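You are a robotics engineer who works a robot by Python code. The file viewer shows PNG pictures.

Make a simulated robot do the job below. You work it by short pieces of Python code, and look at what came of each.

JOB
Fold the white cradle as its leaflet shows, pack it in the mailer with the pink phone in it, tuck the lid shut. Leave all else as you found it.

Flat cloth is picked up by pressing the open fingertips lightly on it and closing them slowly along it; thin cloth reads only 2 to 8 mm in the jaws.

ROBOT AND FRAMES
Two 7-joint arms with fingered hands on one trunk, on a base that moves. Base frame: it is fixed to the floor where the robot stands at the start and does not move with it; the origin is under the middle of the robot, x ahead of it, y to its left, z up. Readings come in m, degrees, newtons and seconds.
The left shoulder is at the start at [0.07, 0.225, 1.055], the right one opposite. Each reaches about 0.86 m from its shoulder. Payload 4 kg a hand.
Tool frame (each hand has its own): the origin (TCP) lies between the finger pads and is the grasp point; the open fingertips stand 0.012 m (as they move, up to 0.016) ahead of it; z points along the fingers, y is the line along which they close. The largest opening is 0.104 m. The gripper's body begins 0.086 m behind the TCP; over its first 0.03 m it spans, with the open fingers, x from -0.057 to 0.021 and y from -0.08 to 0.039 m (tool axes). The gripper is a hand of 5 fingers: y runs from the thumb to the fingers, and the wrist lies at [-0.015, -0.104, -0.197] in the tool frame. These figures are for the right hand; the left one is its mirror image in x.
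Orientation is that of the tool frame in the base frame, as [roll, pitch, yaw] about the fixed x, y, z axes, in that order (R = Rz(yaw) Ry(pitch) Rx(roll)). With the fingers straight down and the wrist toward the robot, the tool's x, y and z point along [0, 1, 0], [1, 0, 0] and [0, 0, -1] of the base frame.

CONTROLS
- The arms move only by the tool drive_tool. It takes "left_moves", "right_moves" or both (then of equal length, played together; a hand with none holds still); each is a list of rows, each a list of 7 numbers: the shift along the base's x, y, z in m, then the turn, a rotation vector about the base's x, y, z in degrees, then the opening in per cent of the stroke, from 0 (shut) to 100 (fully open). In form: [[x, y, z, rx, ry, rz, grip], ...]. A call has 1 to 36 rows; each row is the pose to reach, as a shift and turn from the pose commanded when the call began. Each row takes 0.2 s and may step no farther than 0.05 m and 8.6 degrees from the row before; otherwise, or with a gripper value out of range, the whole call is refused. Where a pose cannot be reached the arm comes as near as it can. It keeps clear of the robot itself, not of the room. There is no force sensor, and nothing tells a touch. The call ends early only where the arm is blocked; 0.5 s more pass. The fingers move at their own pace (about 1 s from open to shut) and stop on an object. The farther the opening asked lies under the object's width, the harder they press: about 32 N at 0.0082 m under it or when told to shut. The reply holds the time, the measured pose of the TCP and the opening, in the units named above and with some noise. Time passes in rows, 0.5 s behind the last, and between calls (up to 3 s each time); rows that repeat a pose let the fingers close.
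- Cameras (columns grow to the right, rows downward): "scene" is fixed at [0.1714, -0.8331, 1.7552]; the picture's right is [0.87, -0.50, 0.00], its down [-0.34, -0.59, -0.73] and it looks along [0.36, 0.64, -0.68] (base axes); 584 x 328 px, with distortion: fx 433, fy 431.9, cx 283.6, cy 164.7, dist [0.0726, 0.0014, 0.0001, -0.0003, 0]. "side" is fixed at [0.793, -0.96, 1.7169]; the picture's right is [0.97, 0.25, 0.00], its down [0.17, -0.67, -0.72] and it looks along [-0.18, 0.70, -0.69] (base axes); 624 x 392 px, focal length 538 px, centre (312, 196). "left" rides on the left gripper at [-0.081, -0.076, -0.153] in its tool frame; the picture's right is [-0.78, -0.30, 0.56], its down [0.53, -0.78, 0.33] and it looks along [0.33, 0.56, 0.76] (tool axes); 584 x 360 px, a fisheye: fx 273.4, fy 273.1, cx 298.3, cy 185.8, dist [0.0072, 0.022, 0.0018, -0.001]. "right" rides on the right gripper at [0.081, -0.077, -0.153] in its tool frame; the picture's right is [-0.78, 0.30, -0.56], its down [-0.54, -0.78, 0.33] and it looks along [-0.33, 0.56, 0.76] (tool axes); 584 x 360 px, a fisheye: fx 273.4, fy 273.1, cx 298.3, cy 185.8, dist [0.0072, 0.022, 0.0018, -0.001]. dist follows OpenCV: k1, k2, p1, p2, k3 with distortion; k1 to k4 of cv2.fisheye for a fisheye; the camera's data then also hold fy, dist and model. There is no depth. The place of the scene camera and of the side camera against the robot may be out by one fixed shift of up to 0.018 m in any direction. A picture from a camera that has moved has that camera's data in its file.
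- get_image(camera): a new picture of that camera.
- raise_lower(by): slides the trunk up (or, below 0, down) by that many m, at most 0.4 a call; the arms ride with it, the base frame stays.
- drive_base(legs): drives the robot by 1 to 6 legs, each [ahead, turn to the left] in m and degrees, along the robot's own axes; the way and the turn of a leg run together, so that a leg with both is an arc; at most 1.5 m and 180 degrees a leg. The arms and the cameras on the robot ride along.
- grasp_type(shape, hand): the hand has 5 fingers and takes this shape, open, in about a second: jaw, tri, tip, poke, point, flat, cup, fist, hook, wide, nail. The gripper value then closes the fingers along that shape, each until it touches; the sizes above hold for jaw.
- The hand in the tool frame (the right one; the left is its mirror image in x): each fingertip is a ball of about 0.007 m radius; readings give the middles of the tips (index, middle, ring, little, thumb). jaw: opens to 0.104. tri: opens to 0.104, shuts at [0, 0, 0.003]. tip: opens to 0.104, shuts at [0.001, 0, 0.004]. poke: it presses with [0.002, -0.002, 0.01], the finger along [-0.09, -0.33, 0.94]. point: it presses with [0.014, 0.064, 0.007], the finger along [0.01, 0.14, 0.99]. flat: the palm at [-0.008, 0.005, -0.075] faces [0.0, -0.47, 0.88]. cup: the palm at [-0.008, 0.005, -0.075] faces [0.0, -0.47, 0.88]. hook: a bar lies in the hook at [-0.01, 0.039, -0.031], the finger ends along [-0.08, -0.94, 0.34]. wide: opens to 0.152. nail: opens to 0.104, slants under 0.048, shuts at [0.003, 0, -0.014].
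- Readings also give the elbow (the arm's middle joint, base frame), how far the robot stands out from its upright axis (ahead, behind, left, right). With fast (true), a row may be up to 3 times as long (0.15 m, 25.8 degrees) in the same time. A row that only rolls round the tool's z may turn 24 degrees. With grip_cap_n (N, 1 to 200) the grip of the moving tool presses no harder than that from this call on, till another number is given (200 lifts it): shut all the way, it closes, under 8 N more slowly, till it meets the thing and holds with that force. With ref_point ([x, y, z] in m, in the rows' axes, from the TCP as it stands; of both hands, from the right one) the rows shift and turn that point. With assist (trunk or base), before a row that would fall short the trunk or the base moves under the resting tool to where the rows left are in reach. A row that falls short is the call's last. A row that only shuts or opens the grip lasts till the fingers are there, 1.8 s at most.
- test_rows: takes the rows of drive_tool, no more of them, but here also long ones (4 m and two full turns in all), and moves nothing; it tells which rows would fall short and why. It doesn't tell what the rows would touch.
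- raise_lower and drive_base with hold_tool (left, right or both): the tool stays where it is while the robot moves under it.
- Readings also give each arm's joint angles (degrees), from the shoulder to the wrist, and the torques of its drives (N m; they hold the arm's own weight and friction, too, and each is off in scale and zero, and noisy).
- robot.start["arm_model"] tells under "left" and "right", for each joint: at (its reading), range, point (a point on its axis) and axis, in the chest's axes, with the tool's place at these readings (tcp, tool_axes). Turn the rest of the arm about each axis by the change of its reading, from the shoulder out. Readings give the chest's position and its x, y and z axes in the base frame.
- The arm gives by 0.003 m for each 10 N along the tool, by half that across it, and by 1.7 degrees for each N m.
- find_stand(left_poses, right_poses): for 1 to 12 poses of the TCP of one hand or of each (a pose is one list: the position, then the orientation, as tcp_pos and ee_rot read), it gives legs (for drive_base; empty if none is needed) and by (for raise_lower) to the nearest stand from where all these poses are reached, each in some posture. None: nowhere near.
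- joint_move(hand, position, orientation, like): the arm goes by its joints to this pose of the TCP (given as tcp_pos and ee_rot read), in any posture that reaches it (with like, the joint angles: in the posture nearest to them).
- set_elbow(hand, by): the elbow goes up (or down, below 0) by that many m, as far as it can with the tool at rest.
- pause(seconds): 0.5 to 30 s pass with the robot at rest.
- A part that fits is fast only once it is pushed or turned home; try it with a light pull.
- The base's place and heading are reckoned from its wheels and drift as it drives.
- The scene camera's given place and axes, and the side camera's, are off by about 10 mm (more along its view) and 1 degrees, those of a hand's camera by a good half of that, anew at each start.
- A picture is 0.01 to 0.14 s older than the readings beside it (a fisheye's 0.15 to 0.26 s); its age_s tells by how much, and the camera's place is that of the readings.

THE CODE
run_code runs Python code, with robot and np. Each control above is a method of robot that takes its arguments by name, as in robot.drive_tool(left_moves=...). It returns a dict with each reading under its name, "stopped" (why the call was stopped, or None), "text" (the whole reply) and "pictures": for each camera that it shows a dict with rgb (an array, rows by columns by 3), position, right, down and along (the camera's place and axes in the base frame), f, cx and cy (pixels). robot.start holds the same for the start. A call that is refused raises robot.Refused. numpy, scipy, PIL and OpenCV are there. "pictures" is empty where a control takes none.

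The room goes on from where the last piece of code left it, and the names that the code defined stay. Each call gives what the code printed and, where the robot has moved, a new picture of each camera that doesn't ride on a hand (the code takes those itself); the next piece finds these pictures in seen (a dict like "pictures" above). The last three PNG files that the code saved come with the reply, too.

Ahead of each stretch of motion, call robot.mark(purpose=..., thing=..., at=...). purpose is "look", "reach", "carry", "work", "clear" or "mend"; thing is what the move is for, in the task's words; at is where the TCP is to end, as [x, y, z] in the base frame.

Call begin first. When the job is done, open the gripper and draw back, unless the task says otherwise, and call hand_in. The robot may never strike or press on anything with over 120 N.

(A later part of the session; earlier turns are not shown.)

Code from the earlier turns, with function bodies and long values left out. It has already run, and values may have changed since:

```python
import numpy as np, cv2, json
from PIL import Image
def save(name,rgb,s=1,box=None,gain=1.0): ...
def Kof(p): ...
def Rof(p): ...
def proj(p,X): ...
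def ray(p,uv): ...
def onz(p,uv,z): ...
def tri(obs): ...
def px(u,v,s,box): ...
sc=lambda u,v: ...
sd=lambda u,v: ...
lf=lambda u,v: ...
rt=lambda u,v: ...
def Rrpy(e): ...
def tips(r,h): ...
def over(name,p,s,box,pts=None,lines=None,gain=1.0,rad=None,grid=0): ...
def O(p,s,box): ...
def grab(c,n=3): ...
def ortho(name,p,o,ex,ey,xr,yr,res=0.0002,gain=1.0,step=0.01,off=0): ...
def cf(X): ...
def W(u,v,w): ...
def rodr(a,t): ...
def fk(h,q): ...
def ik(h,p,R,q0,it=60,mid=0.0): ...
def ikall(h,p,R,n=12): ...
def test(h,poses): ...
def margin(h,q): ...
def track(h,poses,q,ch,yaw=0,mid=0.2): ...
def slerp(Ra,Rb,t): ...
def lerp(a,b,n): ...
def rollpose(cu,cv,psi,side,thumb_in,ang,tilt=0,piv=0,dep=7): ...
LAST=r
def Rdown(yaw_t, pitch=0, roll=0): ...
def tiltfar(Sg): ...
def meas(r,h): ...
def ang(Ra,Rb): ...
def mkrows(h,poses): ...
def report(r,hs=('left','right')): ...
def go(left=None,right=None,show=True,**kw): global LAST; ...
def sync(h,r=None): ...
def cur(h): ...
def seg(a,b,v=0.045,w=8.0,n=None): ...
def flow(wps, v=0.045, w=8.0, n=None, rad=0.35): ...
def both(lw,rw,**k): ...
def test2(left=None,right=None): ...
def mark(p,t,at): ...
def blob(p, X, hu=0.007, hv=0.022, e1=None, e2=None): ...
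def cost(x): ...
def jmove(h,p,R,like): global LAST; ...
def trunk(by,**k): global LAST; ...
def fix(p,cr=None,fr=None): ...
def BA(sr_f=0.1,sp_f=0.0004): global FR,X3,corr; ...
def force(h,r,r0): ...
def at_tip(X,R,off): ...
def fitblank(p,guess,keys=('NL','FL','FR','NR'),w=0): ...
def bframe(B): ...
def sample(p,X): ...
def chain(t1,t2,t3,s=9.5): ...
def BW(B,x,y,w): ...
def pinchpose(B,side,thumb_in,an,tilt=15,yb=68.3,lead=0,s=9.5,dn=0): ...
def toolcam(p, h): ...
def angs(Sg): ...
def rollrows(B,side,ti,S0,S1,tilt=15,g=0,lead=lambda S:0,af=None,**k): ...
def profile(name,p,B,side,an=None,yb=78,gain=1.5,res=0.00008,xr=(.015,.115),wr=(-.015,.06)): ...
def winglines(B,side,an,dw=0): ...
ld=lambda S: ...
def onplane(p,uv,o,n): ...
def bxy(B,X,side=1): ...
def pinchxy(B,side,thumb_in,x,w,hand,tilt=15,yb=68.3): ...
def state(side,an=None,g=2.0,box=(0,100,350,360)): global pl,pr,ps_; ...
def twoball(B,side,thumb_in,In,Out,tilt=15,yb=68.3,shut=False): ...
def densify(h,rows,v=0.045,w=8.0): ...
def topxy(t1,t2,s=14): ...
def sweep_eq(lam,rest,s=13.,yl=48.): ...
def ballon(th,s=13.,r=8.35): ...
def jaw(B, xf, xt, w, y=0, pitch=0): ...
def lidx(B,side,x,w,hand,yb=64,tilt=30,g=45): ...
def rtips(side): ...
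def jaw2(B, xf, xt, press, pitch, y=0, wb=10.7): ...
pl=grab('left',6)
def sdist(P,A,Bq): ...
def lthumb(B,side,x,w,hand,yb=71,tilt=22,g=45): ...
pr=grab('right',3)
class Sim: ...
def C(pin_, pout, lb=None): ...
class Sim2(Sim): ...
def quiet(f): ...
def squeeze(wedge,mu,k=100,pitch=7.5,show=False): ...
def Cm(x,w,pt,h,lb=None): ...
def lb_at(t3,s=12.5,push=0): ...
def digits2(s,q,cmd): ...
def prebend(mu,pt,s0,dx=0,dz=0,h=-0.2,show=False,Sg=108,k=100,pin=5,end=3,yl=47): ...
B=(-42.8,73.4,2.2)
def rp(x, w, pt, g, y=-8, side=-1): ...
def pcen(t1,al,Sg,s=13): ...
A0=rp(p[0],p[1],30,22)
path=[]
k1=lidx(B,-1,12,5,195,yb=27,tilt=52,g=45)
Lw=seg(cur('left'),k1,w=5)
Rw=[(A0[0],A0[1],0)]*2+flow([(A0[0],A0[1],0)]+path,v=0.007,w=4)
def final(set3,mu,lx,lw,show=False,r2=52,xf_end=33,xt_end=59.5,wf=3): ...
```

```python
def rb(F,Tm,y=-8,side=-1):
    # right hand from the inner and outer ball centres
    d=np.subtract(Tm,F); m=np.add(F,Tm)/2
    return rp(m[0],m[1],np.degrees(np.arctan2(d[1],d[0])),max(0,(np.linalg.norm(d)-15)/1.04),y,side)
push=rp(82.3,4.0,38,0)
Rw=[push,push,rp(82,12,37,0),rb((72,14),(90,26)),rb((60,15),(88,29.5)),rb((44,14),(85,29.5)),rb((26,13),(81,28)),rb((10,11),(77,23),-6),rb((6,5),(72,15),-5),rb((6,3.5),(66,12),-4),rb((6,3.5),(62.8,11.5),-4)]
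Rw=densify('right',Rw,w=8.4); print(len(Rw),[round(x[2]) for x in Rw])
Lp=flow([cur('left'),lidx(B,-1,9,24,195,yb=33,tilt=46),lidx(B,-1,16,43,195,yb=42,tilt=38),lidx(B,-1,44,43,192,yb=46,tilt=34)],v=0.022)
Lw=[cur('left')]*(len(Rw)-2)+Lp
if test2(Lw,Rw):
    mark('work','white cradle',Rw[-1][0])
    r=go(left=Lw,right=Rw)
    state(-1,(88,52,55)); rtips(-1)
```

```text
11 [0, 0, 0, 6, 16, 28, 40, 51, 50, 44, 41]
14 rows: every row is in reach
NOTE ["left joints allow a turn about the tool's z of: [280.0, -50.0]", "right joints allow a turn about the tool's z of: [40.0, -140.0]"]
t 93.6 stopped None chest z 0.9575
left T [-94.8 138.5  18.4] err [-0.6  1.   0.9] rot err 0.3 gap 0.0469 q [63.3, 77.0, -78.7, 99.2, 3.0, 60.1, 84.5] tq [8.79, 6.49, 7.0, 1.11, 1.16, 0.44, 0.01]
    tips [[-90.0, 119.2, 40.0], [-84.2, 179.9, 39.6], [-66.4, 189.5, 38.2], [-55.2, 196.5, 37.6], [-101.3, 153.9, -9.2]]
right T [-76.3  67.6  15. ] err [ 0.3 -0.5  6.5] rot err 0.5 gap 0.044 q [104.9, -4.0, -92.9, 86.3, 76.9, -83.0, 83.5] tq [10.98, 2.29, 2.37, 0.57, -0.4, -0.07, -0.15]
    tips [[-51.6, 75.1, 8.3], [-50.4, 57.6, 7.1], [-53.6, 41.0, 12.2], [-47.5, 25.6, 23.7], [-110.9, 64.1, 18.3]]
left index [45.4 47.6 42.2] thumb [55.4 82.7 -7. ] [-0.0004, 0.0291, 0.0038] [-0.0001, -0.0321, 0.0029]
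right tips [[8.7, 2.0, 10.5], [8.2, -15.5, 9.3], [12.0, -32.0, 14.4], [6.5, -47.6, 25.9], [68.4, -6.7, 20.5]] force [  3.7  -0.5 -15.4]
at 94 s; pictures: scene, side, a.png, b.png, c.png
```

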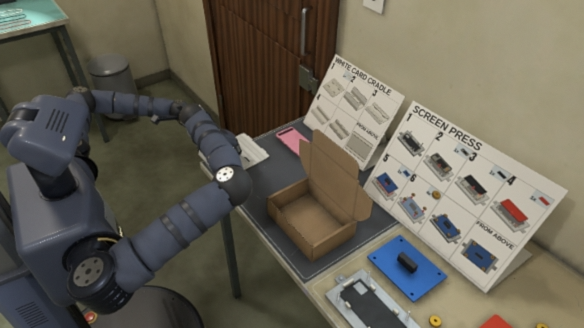

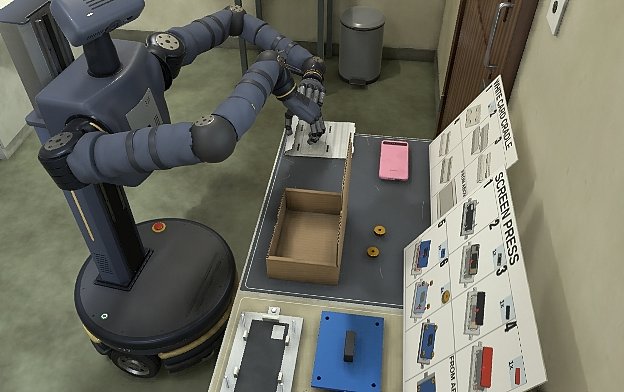

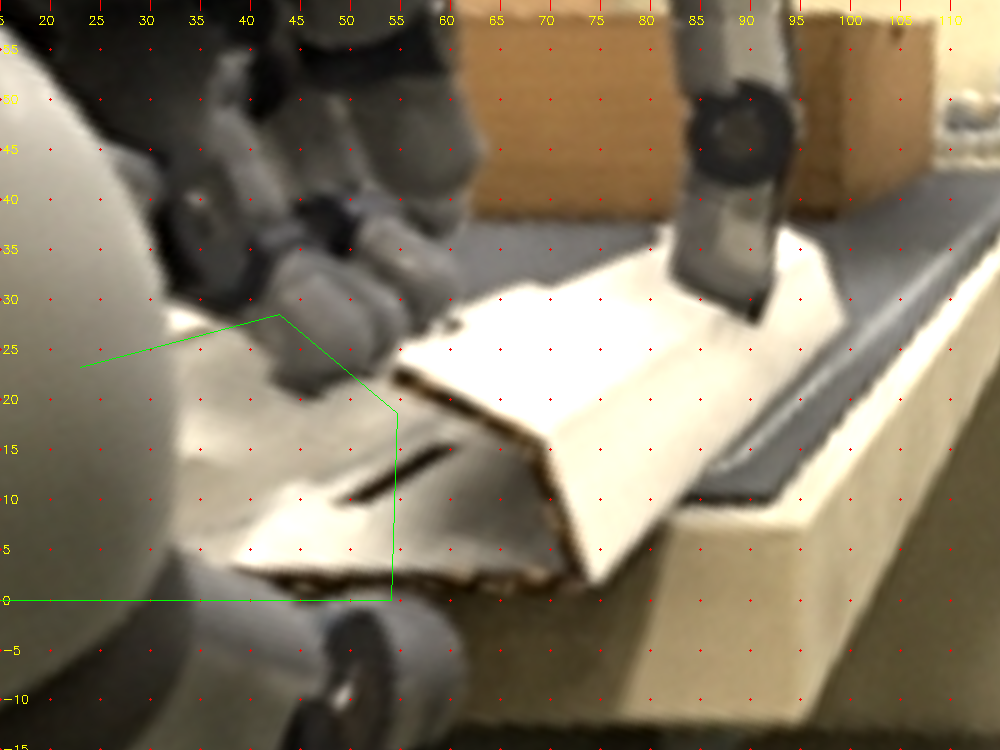

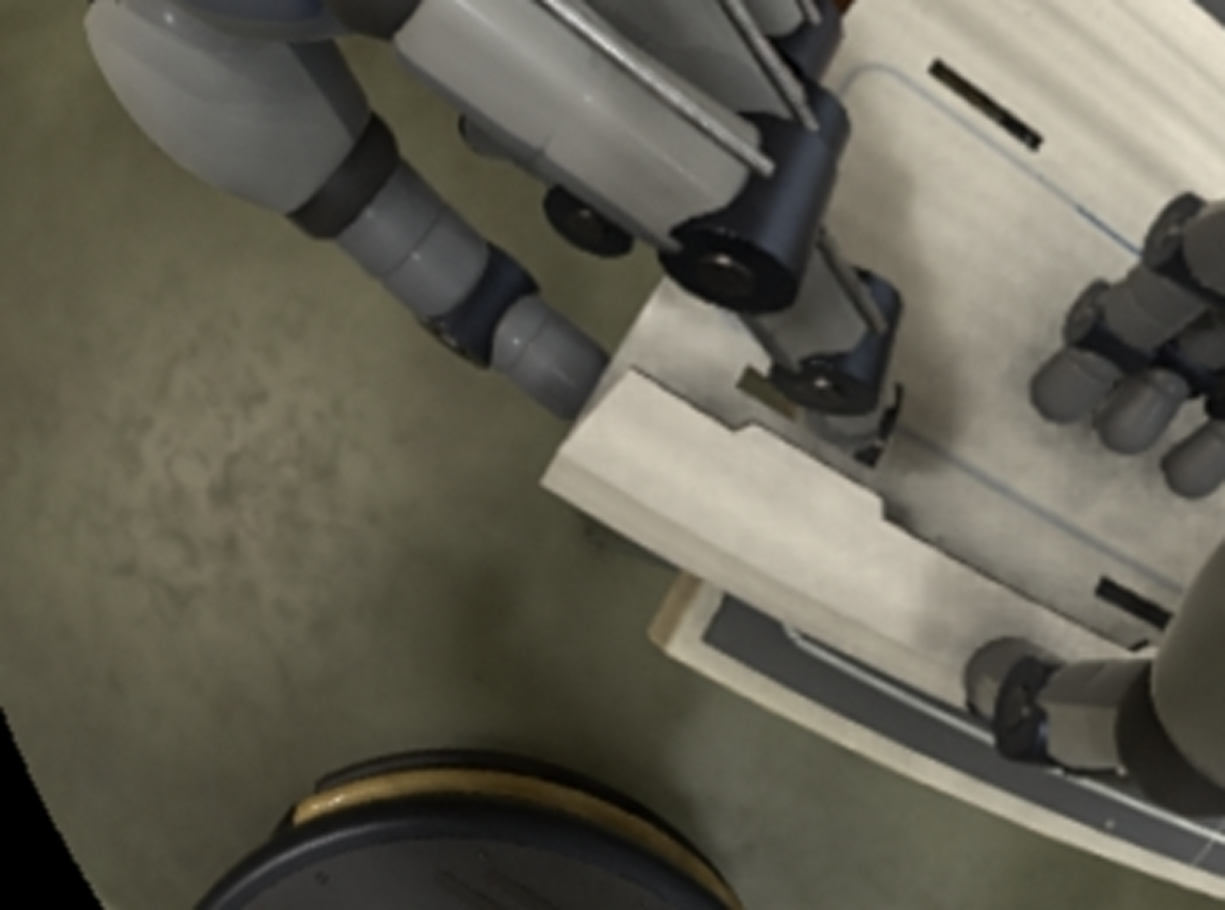

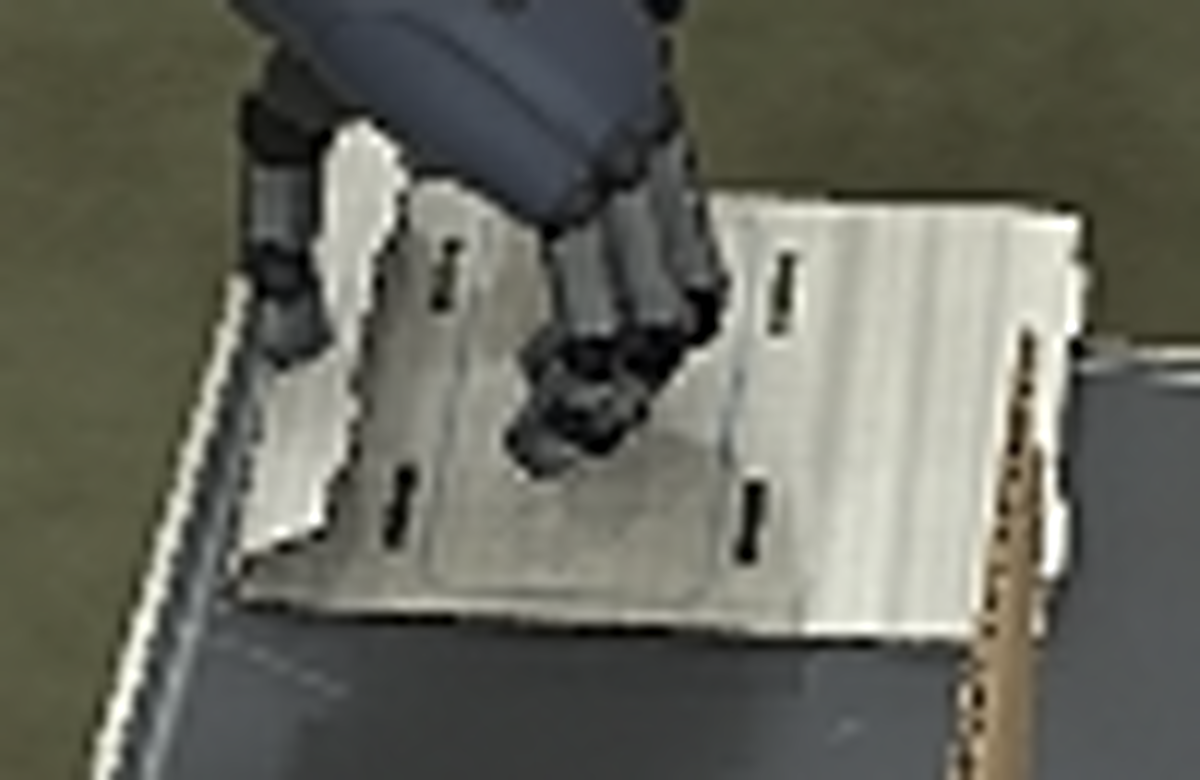

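```python
Rw=[rb((6,4),Tm,-4) for Tm in ((70,16),(79,16),(84,9),(80,4.5),(73,4.5),(67,7),(62.8,10))]
Rw+=[Rw[-1]]
Lw=[lidx(B,-1,43,46,192,yb=53,tilt=33),lidx(B,-1,42,49,192,yb=55,tilt=32)]
print([round(x[2]) for x in Rw])
if test2(Lw,Rw):
    mark('mend','white cradle',Rw[-1][0])
    r=go(left=Lw,right=Rw)
    state(-1,(88,58,50)); rtips(-1)
```

```text
[48, 57, 61, 57, 50, 44, 40, 40]
8 rows: every row is in reach
NOTE ["left joints allow a turn about the tool's z of: [280.0, -50.0]", "right joints allow a turn about the tool's z of: [50.0, -140.0]"]
t 96.2 stopped None chest z 0.9537
left T [-91.4 147.   21.9] err [ 1.3  1.3 -1. ] rot err 0.2 gap 0.0469 q [62.6, 77.5, -78.1, 98.2, 5.4, 61.9, 83.3] tq [8.51, 6.89, 7.11, 0.93, 1.19, 0.41, -0.02]
    tips [[-86.5, 128.6, 44.2], [-81.0, 189.2, 41.4], [-63.2, 198.9, 39.7], [-52.1, 205.9, 38.9], [-97.9, 161.3, -6.2]]
right T [-75.2  67.2  11.4] err [ 1.5 -0.9  3.4] rot err 0.5 gap 0.0265 q [102.5, -3.6, -90.7, 88.7, 71.3, -85.4, 85.3] tq [13.57, 1.87, 5.22, 0.43, -0.38, -0.12, -0.06]
    tips [[-63.0, 73.7, 7.3], [-57.3, 55.7, 7.3], [-59.1, 40.7, 9.8], [-50.0, 24.9, 21.1], [-92.2, 66.8, 11.7]]
left index [41.5 56.8 46.4] thumb [51.7 89.9 -4. ] [-0.0004, 0.0291, 0.0038] [-0.0001, -0.0321, 0.0029]
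right tips [[20.2, 1.1, 9.5], [15.2, -17.1, 9.5], [17.6, -32.0, 12.0], [9.0, -48.2, 23.3], [49.6, -4.7, 13.9]] force [ 1.2 -0.9 -7.5]
at 97 s; pictures: scene, side, a.png, b.png, c.png
```

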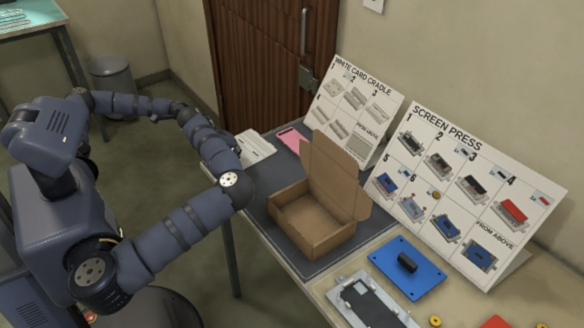

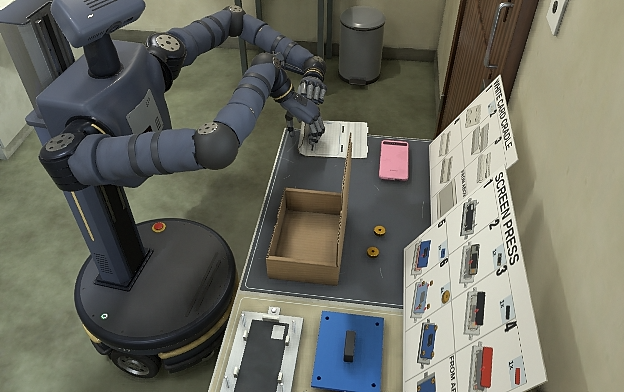

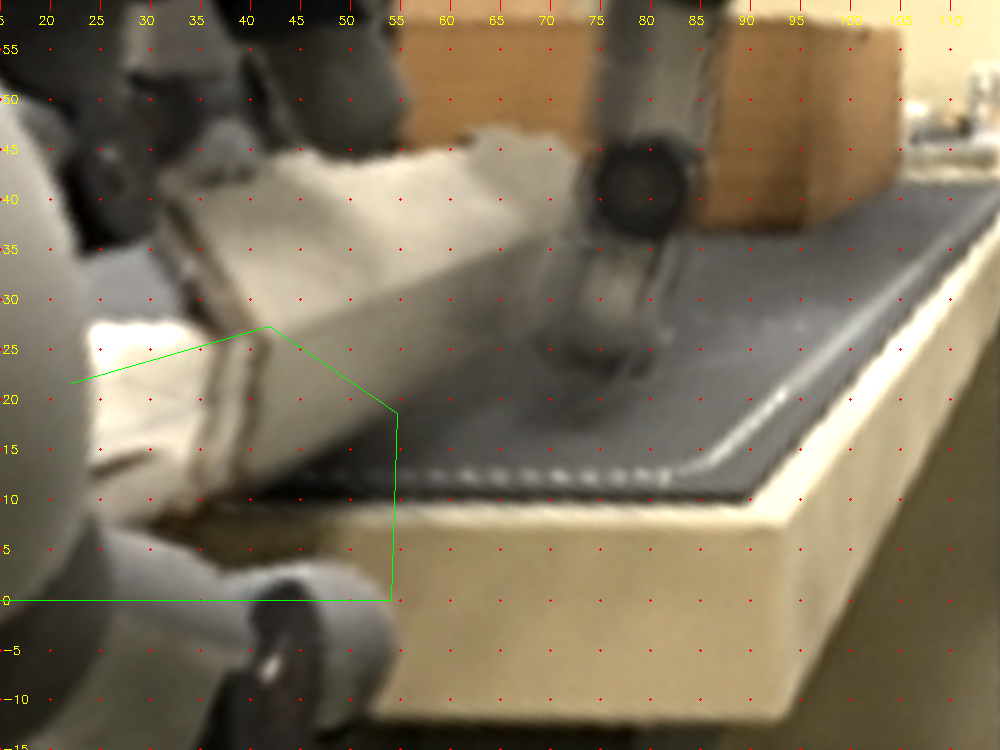

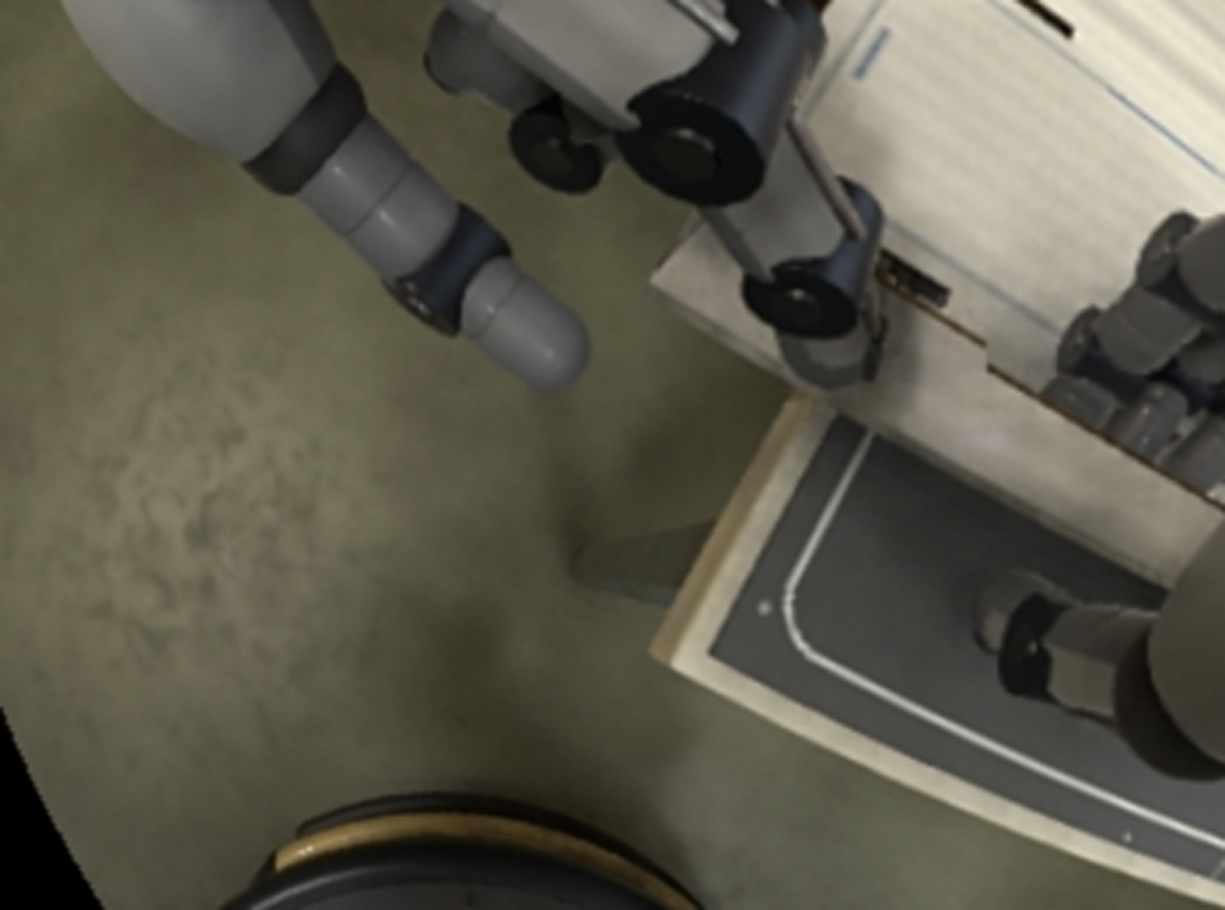

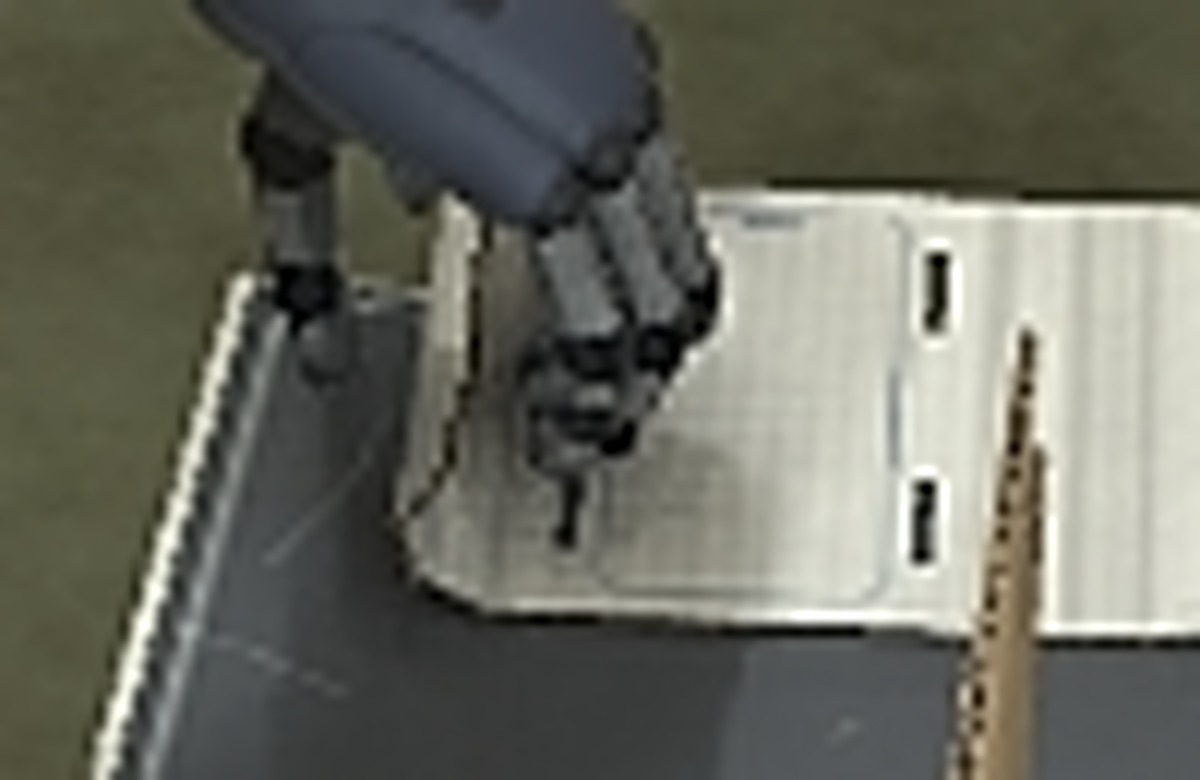

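```python
r=robot.get_image(camera='right'); print(r['text']); 
ps_=grab('side',4); pr=grab('right',3); pl=grab('left',3)
o,a,b=bframe(B)
i1=ortho(None,fix(ps_),BW(B,0,0,-0.5),a,b,(-.05,.14),(-.09,.09),res=0.00025,gain=1.0,step=.01)
i2=ortho(None,fix(pr),BW(B,0,0,-0.5),a,b,(-.05,.14),(-.09,.09),res=0.00025,gain=1.2,step=.01)
Image.fromarray(np.hstack([i1,i2])).save('b.png')
print(fitblank(ps_,(B[0]+30,B[1],B[2]),keys=('FL','FR'),w=-0.5))
print(bxy(B,blob(pr,BW(B,71,42,-0.5),e1=a,e2=b)[1]))
profile('a.png',pl,B,-1,None,gain=1.6,res=0.0001,xr=(-.005,.095))
```

```text
taken
slots [[27.1, 123.4], [32.2, 39.7]] res 0.22
(np.float64(-9.299414151434796), np.float64(79.21293919716022), np.float64(3.455113515578847))
[75.1 46.   1.7]
at 97 s; pictures: b.png, a.png
```

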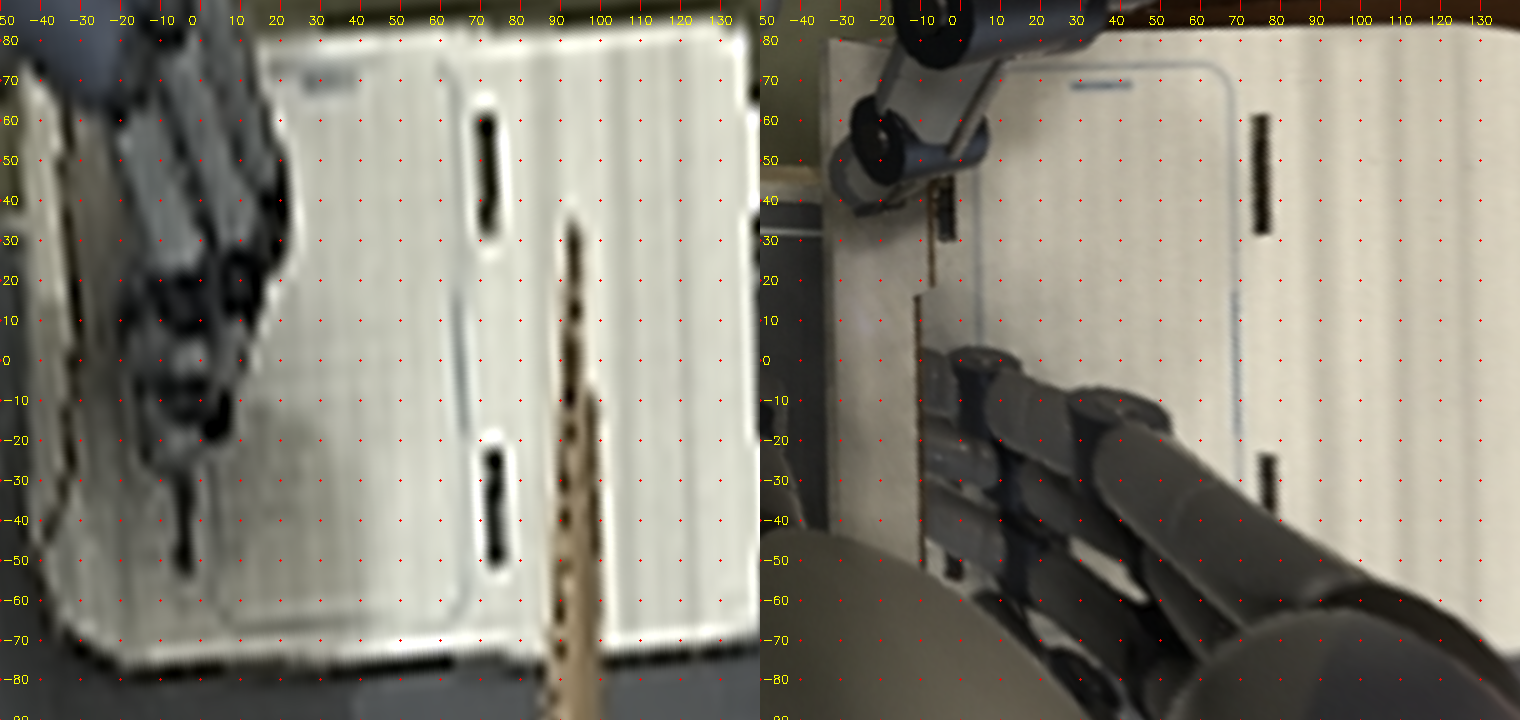

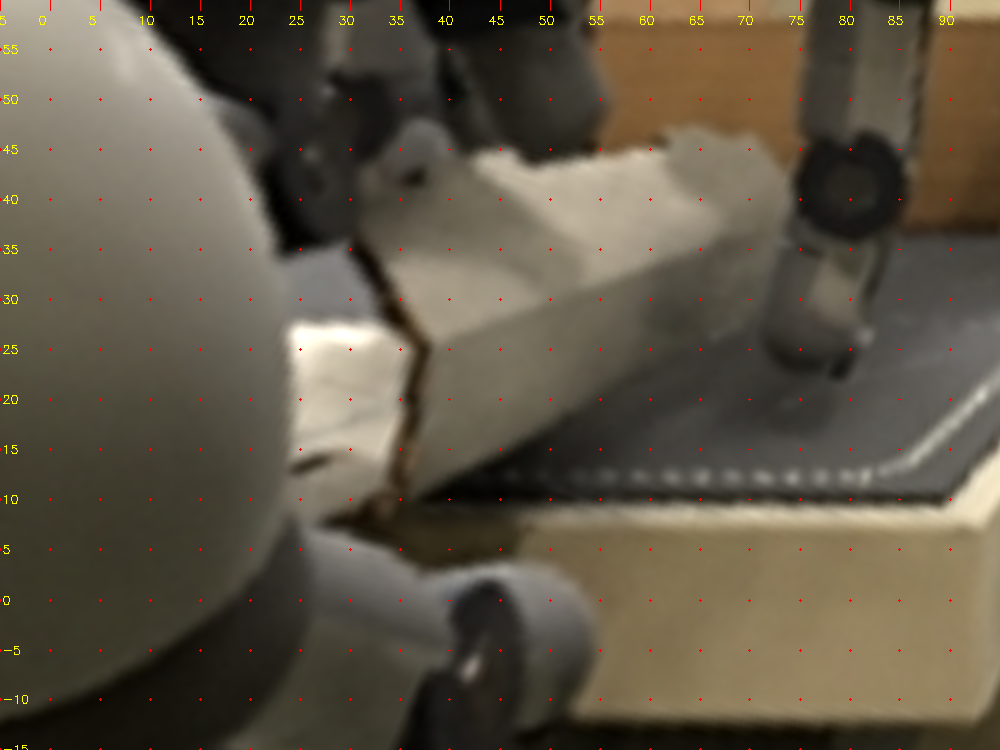

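```python
B=(-6.8,79.2,3.4)
def fin2(rest,mu,mum,lp,show=False,wf=3):
    S=Sim2(rest,pin=0,mu=mu,mum=mum)
    f=lambda xf,xt,m,wf=wf,wt=None:C((xf,wf),(xt,wt or wf+(xt-xf)*0.09),m)
    m=lp[-1]
    out=quiet(lambda:S.run([f(8,84,(84,42),12,19),f(8,84,lp[0])]+[f(8,84,x) for x in lp[1:]]+[f(18,74,m),f(26,66,m),f(31,61,m),f(36,56,m)],ds=1.0))
    if show: print('\n'.join(out)); S.draw('b.png')
    cut=lambda s:s[:s.index('rest')]+s[s.index('sh '):s.index('lift')]+s[s.index('tab'):s.index('F [')]
    return ' | '.join(cut(out[i]) for i in (len(lp)-1,-3,-1))
for lp in ([(79,34),(64,37),(52,32),(46,25),(45,19)],[(79,30),(62,35),(48,30),(42,23),(43,19)],[(79,36),(64,38),(52,33),(48,25),(49,18)]):
    print(lp)
    for s3 in (36,46):
        for mu,mum in ((0.3,0.3),(0.7,0.4)): print(s3,mu,fin2((27,56,s3),mu,mum,lp))
fin2((27,56,42),0.5,0.35,[(79,34),(64,37),(52,32),(46,25),(45,19)],True)
```

```text
[(79, 34), (64, 37), (52, 32), (46, 25), (45, 19)]
36 0.3 th [ 38. 109.  60.] sh -0.2 tab [38.8 10.9]  | th [75. 99. 47.] sh 1.7 tab [29.   6.7]  | th [ 73. 102.  81.] sh -0.0 tab [39.4  0.2] 
36 0.7 th [ 34. 107.  70.] sh -0.3 tab [41.1 10. ]  | th [77. 87. 58.] sh 4.7 tab [29.1  9.6]  | th [ 80.  58. 110.] sh 1.9 tab [38.8 10.4] 
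46 0.3 th [33. 98. 77.] sh 0.1 tab [42.5 12.7]  | th [75. 90. 63.] sh 2.0 tab [31.   7.5]  | th [ 71.  68. 125.] sh -3.2 tab [46.7  8.2] 
46 0.7 th [27. 56. 46.] sh -0.1 tab [60.5 38.6]  | th [77. 56. 46.] sh 3.0 tab [28.7 29.8]  | th [83. 53. 46.] sh -1.6 tab [25.9 28.3] 
[(79, 30), (62, 35), (48, 30), (42, 23), (43, 19)]
36 0.3 th [27. 56. 36.] sh -0.2 tab [63.3 40.5]  | th [76. 56. 36.] sh 0.6 tab [29.5 33.5]  | th [72. 54. 36.] sh -6.3 tab [32.3 35.8] 
36 0.7 th [27. 56. 36.] sh -0.0 tab [63.3 40.5]  | th [76. 56. 36.] sh 2.9 tab [29.2 33.3]  | th [86. 53. 36.] sh -1.3 tab [24.6 30.1] 
46 0.3 th [27. 56. 46.] sh -0.1 tab [60.5 38.6]  | th [72. 56. 46.] sh 0.6 tab [31.4 31.9]  | th [73. 54. 46.] sh -6.0 tab [31.1 32.2] 
46 0.7 th [ 45. 103.  69.] sh -0.1 tab [38.9  9.4]  | th [86. 79. 62.] sh 8.2 tab [27.5  8. ]  | th [ 81.  59. 116.] sh 1.1 tab [40.5  9.3] 
[(79, 36), (64, 38), (52, 33), (48, 25), (49, 18)]
36 0.3 th [ 26. 112.  69.] sh -0.1 tab [42.1  9.1]  | th [ 10. 156.  35.] sh 1.2 tab [39.4  0. ]  | th [  1. 168.  22.] sh 1.0 tab [38.6 -0.7] 
36 0.7 th [ 25. 108.  67.] sh 0.0 tab [42.3 11.9]  | th [ 14. 153.  36.] sh 0.1 tab [39.4 -0.1]  | th [  3. 167.  22.] sh -0.1 tab [38.7 -0.7] 
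46 0.3 th [ 25. 101.  85.] sh -0.1 tab [45.3 10. ]  | th [ 12. 134.  48.] sh -3.5 tab [40.8  7.7]  | th [  1. 162.  34.] sh -6.8 tab [39.5 -1.1] 
46 0.7 th [ 26. 102.  85.] sh 0.1 tab [45.2  9.8]  | th [ 24. 108.  69.] sh -2.7 tab [42.9 11.7]  | th [  3. 161.  33.] sh -5.6 tab [39.5 -1. ] 
th [27. 56. 42.] rest [27. 56. 42.] sh 0.0 lift -0.2 tab [61.6 39.4] F [-0.  13.1] FL [-0. -0.] {(5, 0): 13, ('t', 1): 9}
th [35. 64. 46.] rest [27. 56. 42.] sh -0.0 lift -0.2 tab [51.1 36.8] F [-0.1 13.1] FL [0.5 0.4] {(5, 0): 13, ('t', 1): 10}
th [38. 81. 55.] rest [27. 56. 42.] sh -0.1 lift -0.3 tab [42.2 26.9] F [-0.2 13.1] FL [0.5 2. ] {(5, 0): 13, (12, 3): 2, ('t', 1): 11}
th [40. 94. 62.] rest [27. 56. 42.] sh -0.1 lift -0.3 tab [39.1 17.4] F [-0.1 13. ] FL [-0.1  3. ] {(5, 0): 13, (12, 3): 3, ('t', 1): 12}
th [ 38. 105.  68.] rest [27. 58. 42.] sh -0.1 lift -0.3 tab [39.9 10.8] F [-0.1 13. ] FL [-0.8  3.6] {(5, 0): 13, (12, 3): 4, ('t', 1): 13}
th [69. 90. 62.] rest [27. 58. 42.] sh 5.8 lift -0.4 tab [32.   9.8] F [-1.  12.9] FL [-3.5  2.9] {(5, 0): 12, (12, 3): 5, ('t', 1): 17}
th [79. 84. 62.] rest [32. 58. 42.] sh 6.6 lift -0.3 tab [29.2  8.7] F [ 6.4 14.1] FL [-5.   2.3] {(5, 0): 13, (6, 1): 12, (12, 3): 5, ('t', 1): 13}
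th [79. 77. 78.] rest [36. 58. 42.] sh 4.7 lift -0.4 tab [32.2  8.4] F [11.3 14.7] FL [-5.4  2.2] {(0, 3): 2, (5, 0): 12, (6, 1): 19, (12, 3): 6, ('t', 1): 14}
th [ 74.  62. 119.] rest [36. 58. 72.] sh -1.1 lift -0.4 tab [43.   9.8] F [10.8 14. ] FL [-5.   2.5] {(0, 3): 2, (5, 0): 14, (6, 1): 17, (7, 1): 2, (12, 3): 5, ('t', 1): 15}
at 97 s; pictures: b.png
```

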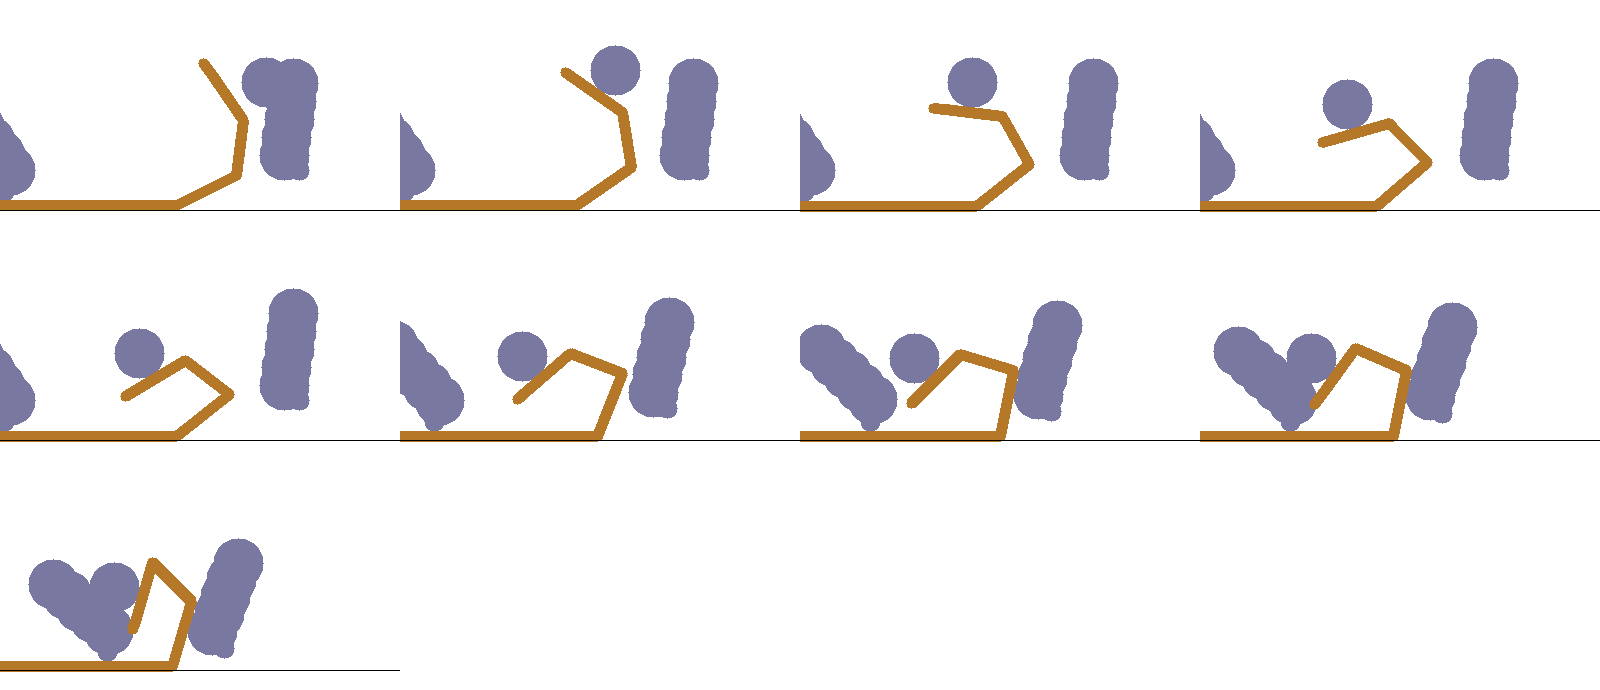

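```python
def rf(xf,xt,wf,pt,y=5,side=-1):
    # inner digit at (xf,wf), outer one at xt, on a line of slope pt
    return rb((xf,wf),(xt,wf+(xt-xf)*np.tan(np.radians(pt))),y,side)
Rw=flow([cur('right'),rf(30,94,14,4,-2),rf(-4,83,14,3,4),rf(-7,81,8,3),rf(-7,81,1.5,3)],v=0.016)
Lw=flow([cur('left'),lidx(B,-1,66,50,188,yb=55,tilt=32)],n=len(Rw))
print(len(Rw))
mark('mend','white cradle',Rw[-1][0])
r=go(left=Lw,right=Rw)
rtips(-1)
Rw=[rf(-1,75,1.5,3.5),rf(5,69,1.5,4),rf(10.5,63,1.5,5),rf(10.5,63,1.5,5)]
Lw=flow([cur('left'),lidx(B,-1,46,46,185,yb=54,tilt=32)],n=4)
mark('work','white cradle',Rw[-1][0])
r=go(left=Lw,right=Rw,grip_cap_n=12)
state(-1,(88,58,42)); rtips(-1)
```

```text
5
NOTE ["left joints allow a turn about the tool's z of: [270.0, -50.0]", "right joints allow a turn about the tool's z of: [40.0, -120.0]"]
t 98.1 stopped None chest z 0.9539
left T [-79.8 149.2  23.7] err [0.7 0.1 0.1] rot err 0.2 gap 0.0469 q [62.5, 76.8, -77.2, 96.7, 5.2, 61.7, 80.3] tq [8.82, 7.14, 6.93, 1.11, 1.22, 0.43, 0.04]
    tips [[-75.8, 130.8, 46.2], [-71.7, 191.6, 44.0], [-54.1, 201.7, 43.5], [-43.1, 209.0, 43.5], [-84.8, 163.5, -4.8]]
right T [-43.5  80.2  13.4] err [ 0.3 -1.8  8.6] rot err 1.6 gap 0.0714 q [101.8, -6.1, -91.8, 82.8, 67.1, -82.2, 81.9] tq [10.26, 2.04, 2.31, 0.53, 0.54, 0.06, -0.08]
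    tips [[-1.8, 88.3, 9.2], [-2.3, 71.0, 9.4], [2.3, 54.6, 10.5], [5.1, 40.7, 25.5], [-88.5, 77.4, 11.2]]
right tips [[-5.5, 8.7, 11.4], [-4.0, -8.5, 11.6], [-7.7, -25.1, 12.7], [-9.6, -39.2, 27.7], [81.7, 3.1, 13.4]] force [  2.3   0.6 -16.5]
NOTE ["left joints allow a turn about the tool's z of: [270.0, -60.0]", "right joints allow a turn about the tool's z of: [40.0, -120.0]"]
t 99.4 stopped None chest z 0.9538
left T [-59.5 148.6  20.3] err [-0.3 -0.8  0.9] rot err 0.2 gap 0.0469 q [65.8, 73.7, -80.3, 91.8, 5.4, 63.6, 77.7] tq [9.29, 5.97, 7.18, 0.72, 1.13, 0.49, -0.02]
    tips [[-56.1, 129.0, 44.2], [-52.5, 190.9, 41.2], [-34.9, 201.0, 41.6], [-23.9, 208.3, 42.1], [-63.1, 163.0, -8.3]]
right T [-41.3  81.8  13.9] err [ 2.2 -0.2  9.1] rot err 1.6 gap 0.0596 q [101.6, -6.5, -91.0, 80.6, 69.0, -82.5, 79.9] tq [9.18, 0.82, 1.57, -0.04, 0.71, -0.36, -0.28]
    tips [[-3.5, 89.3, 7.9], [-8.5, 72.6, 9.1], [-7.7, 55.4, 11.3], [-4.6, 40.5, 23.8], [-81.2, 79.0, 13.7]]
left index [46.3 52.6 46.4] thumb [51.2 87.  -6.1] [0.0001, 0.0308, 0.0041] [-0.0001, -0.0321, 0.0029]
right tips [[-3.9, 9.9, 10.1], [2.1, -6.5, 11.3], [2.3, -23.7, 13.5], [0.1, -38.8, 26.0], [74.3, 4.2, 15.9]] force [  1.3  -0.8 -18.4]
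at 100 s; pictures: scene, side, a.png, b.png, c.png
```

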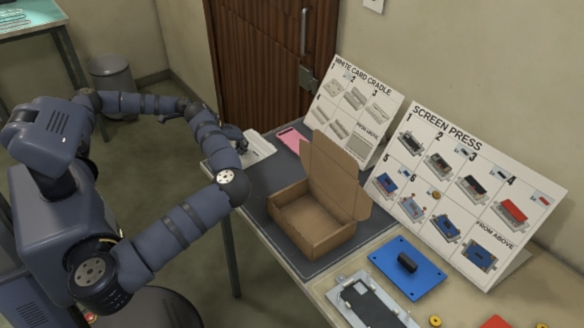

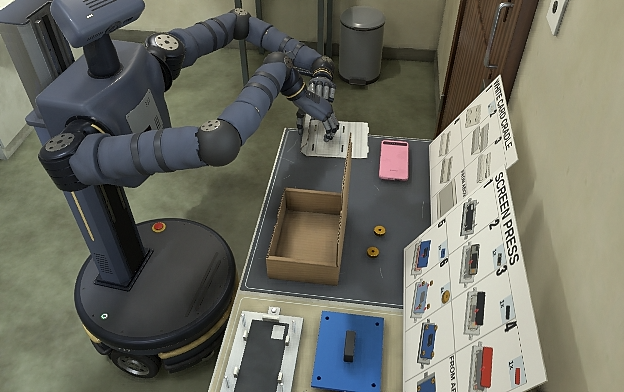

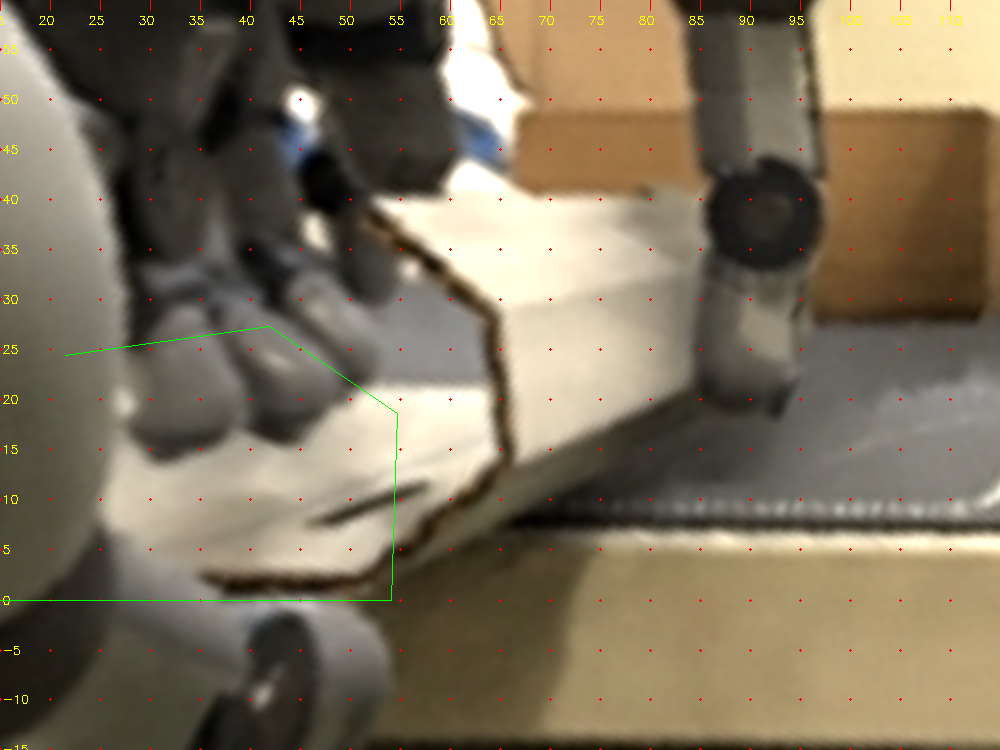

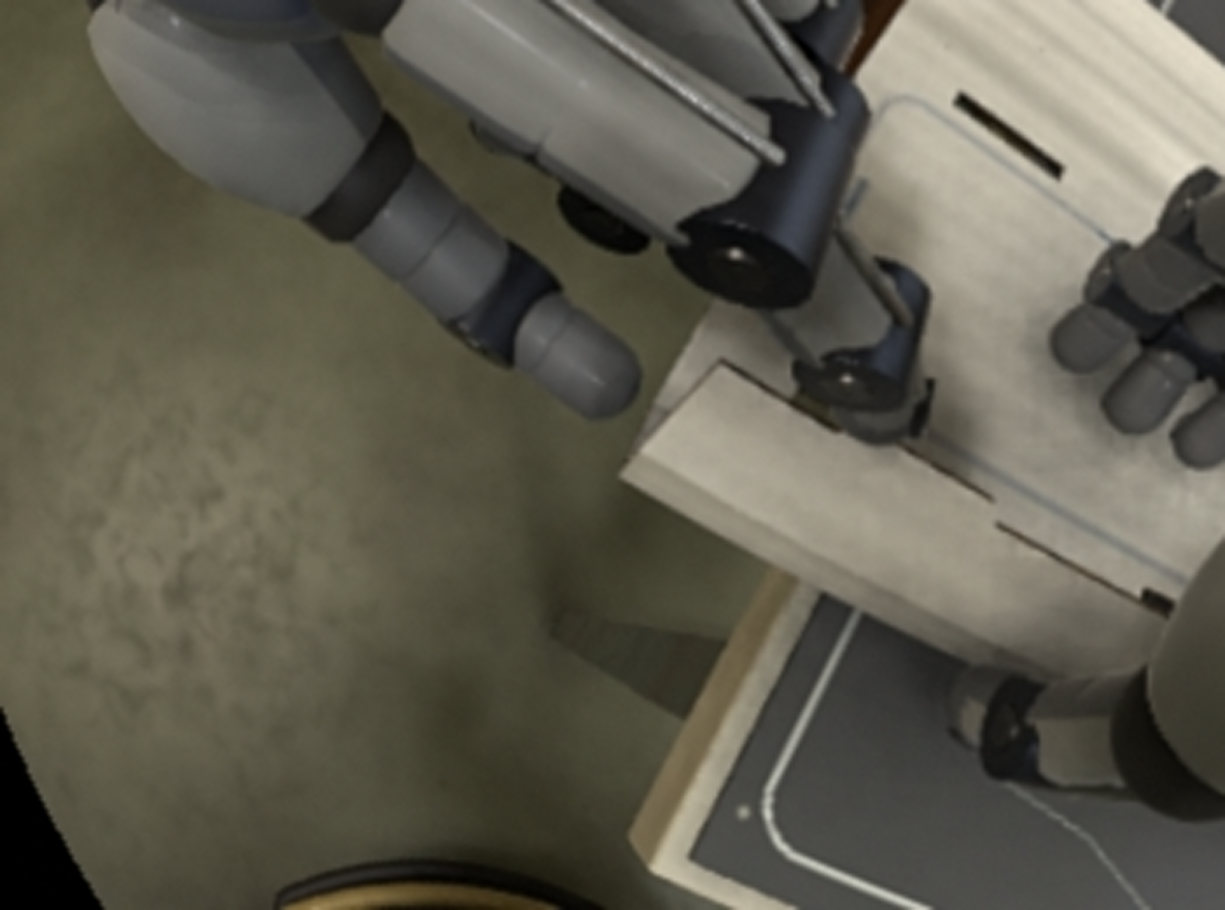

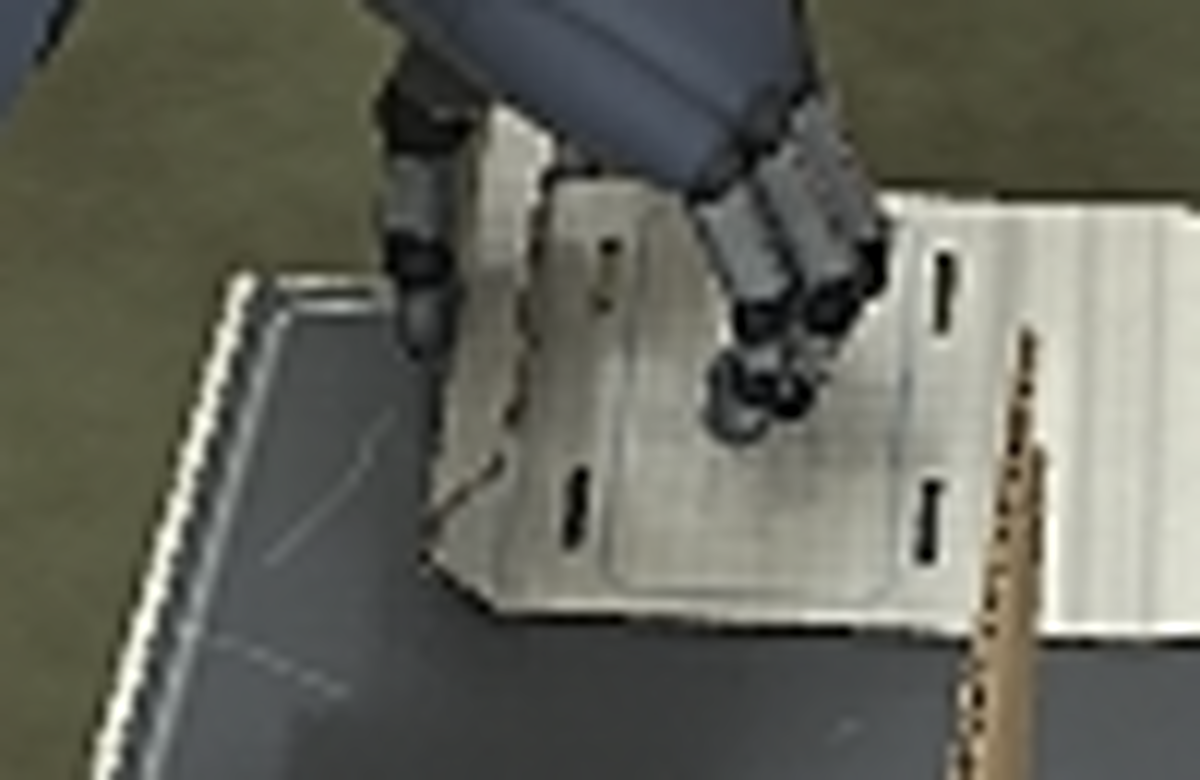

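```python
Rw=[rf(10.5,64,1.5,4.5)]*3
mark('work','white cradle',Rw[-1][0])
r=go(right=Rw,grip_cap_n=29)
state(-1,(88,58,42)); rtips(-1)
```

```text
NOTE ["right joints allow a turn about the tool's z of: [40.0, -120.0]"]
t 100.8 stopped None chest z 0.9541
right T [-41.6  81.4  11.1] err [ 2.5 -0.6  6.5] rot err 0.5 gap 0.0275 q [101.4, -6.6, -91.2, 80.4, 69.2, -82.6, 79.3] tq [11.12, 0.03, 3.7, 1.04, 0.75, -0.2, 0.0]
    tips [[-31.5, 86.4, 9.8], [-21.0, 71.7, 7.9], [-24.5, 54.7, 10.1], [-15.9, 40.7, 21.9], [-58.3, 79.1, 11.8]]
left index [46.5 53.5 45.4] thumb [51.1 87.  -7. ] [-0.0001, 0.0302, 0.0036] [-0.0001, -0.0321, 0.0029]
right tips [[24.2, 8.7, 12.0], [14.6, -6.7, 10.1], [19.1, -23.4, 12.3], [11.3, -37.9, 24.1], [51.4, 2.9, 14.0]] force [ -1.3   0.1 -13. ]
at 102 s; pictures: scene, side, a.png, b.png, c.png
```

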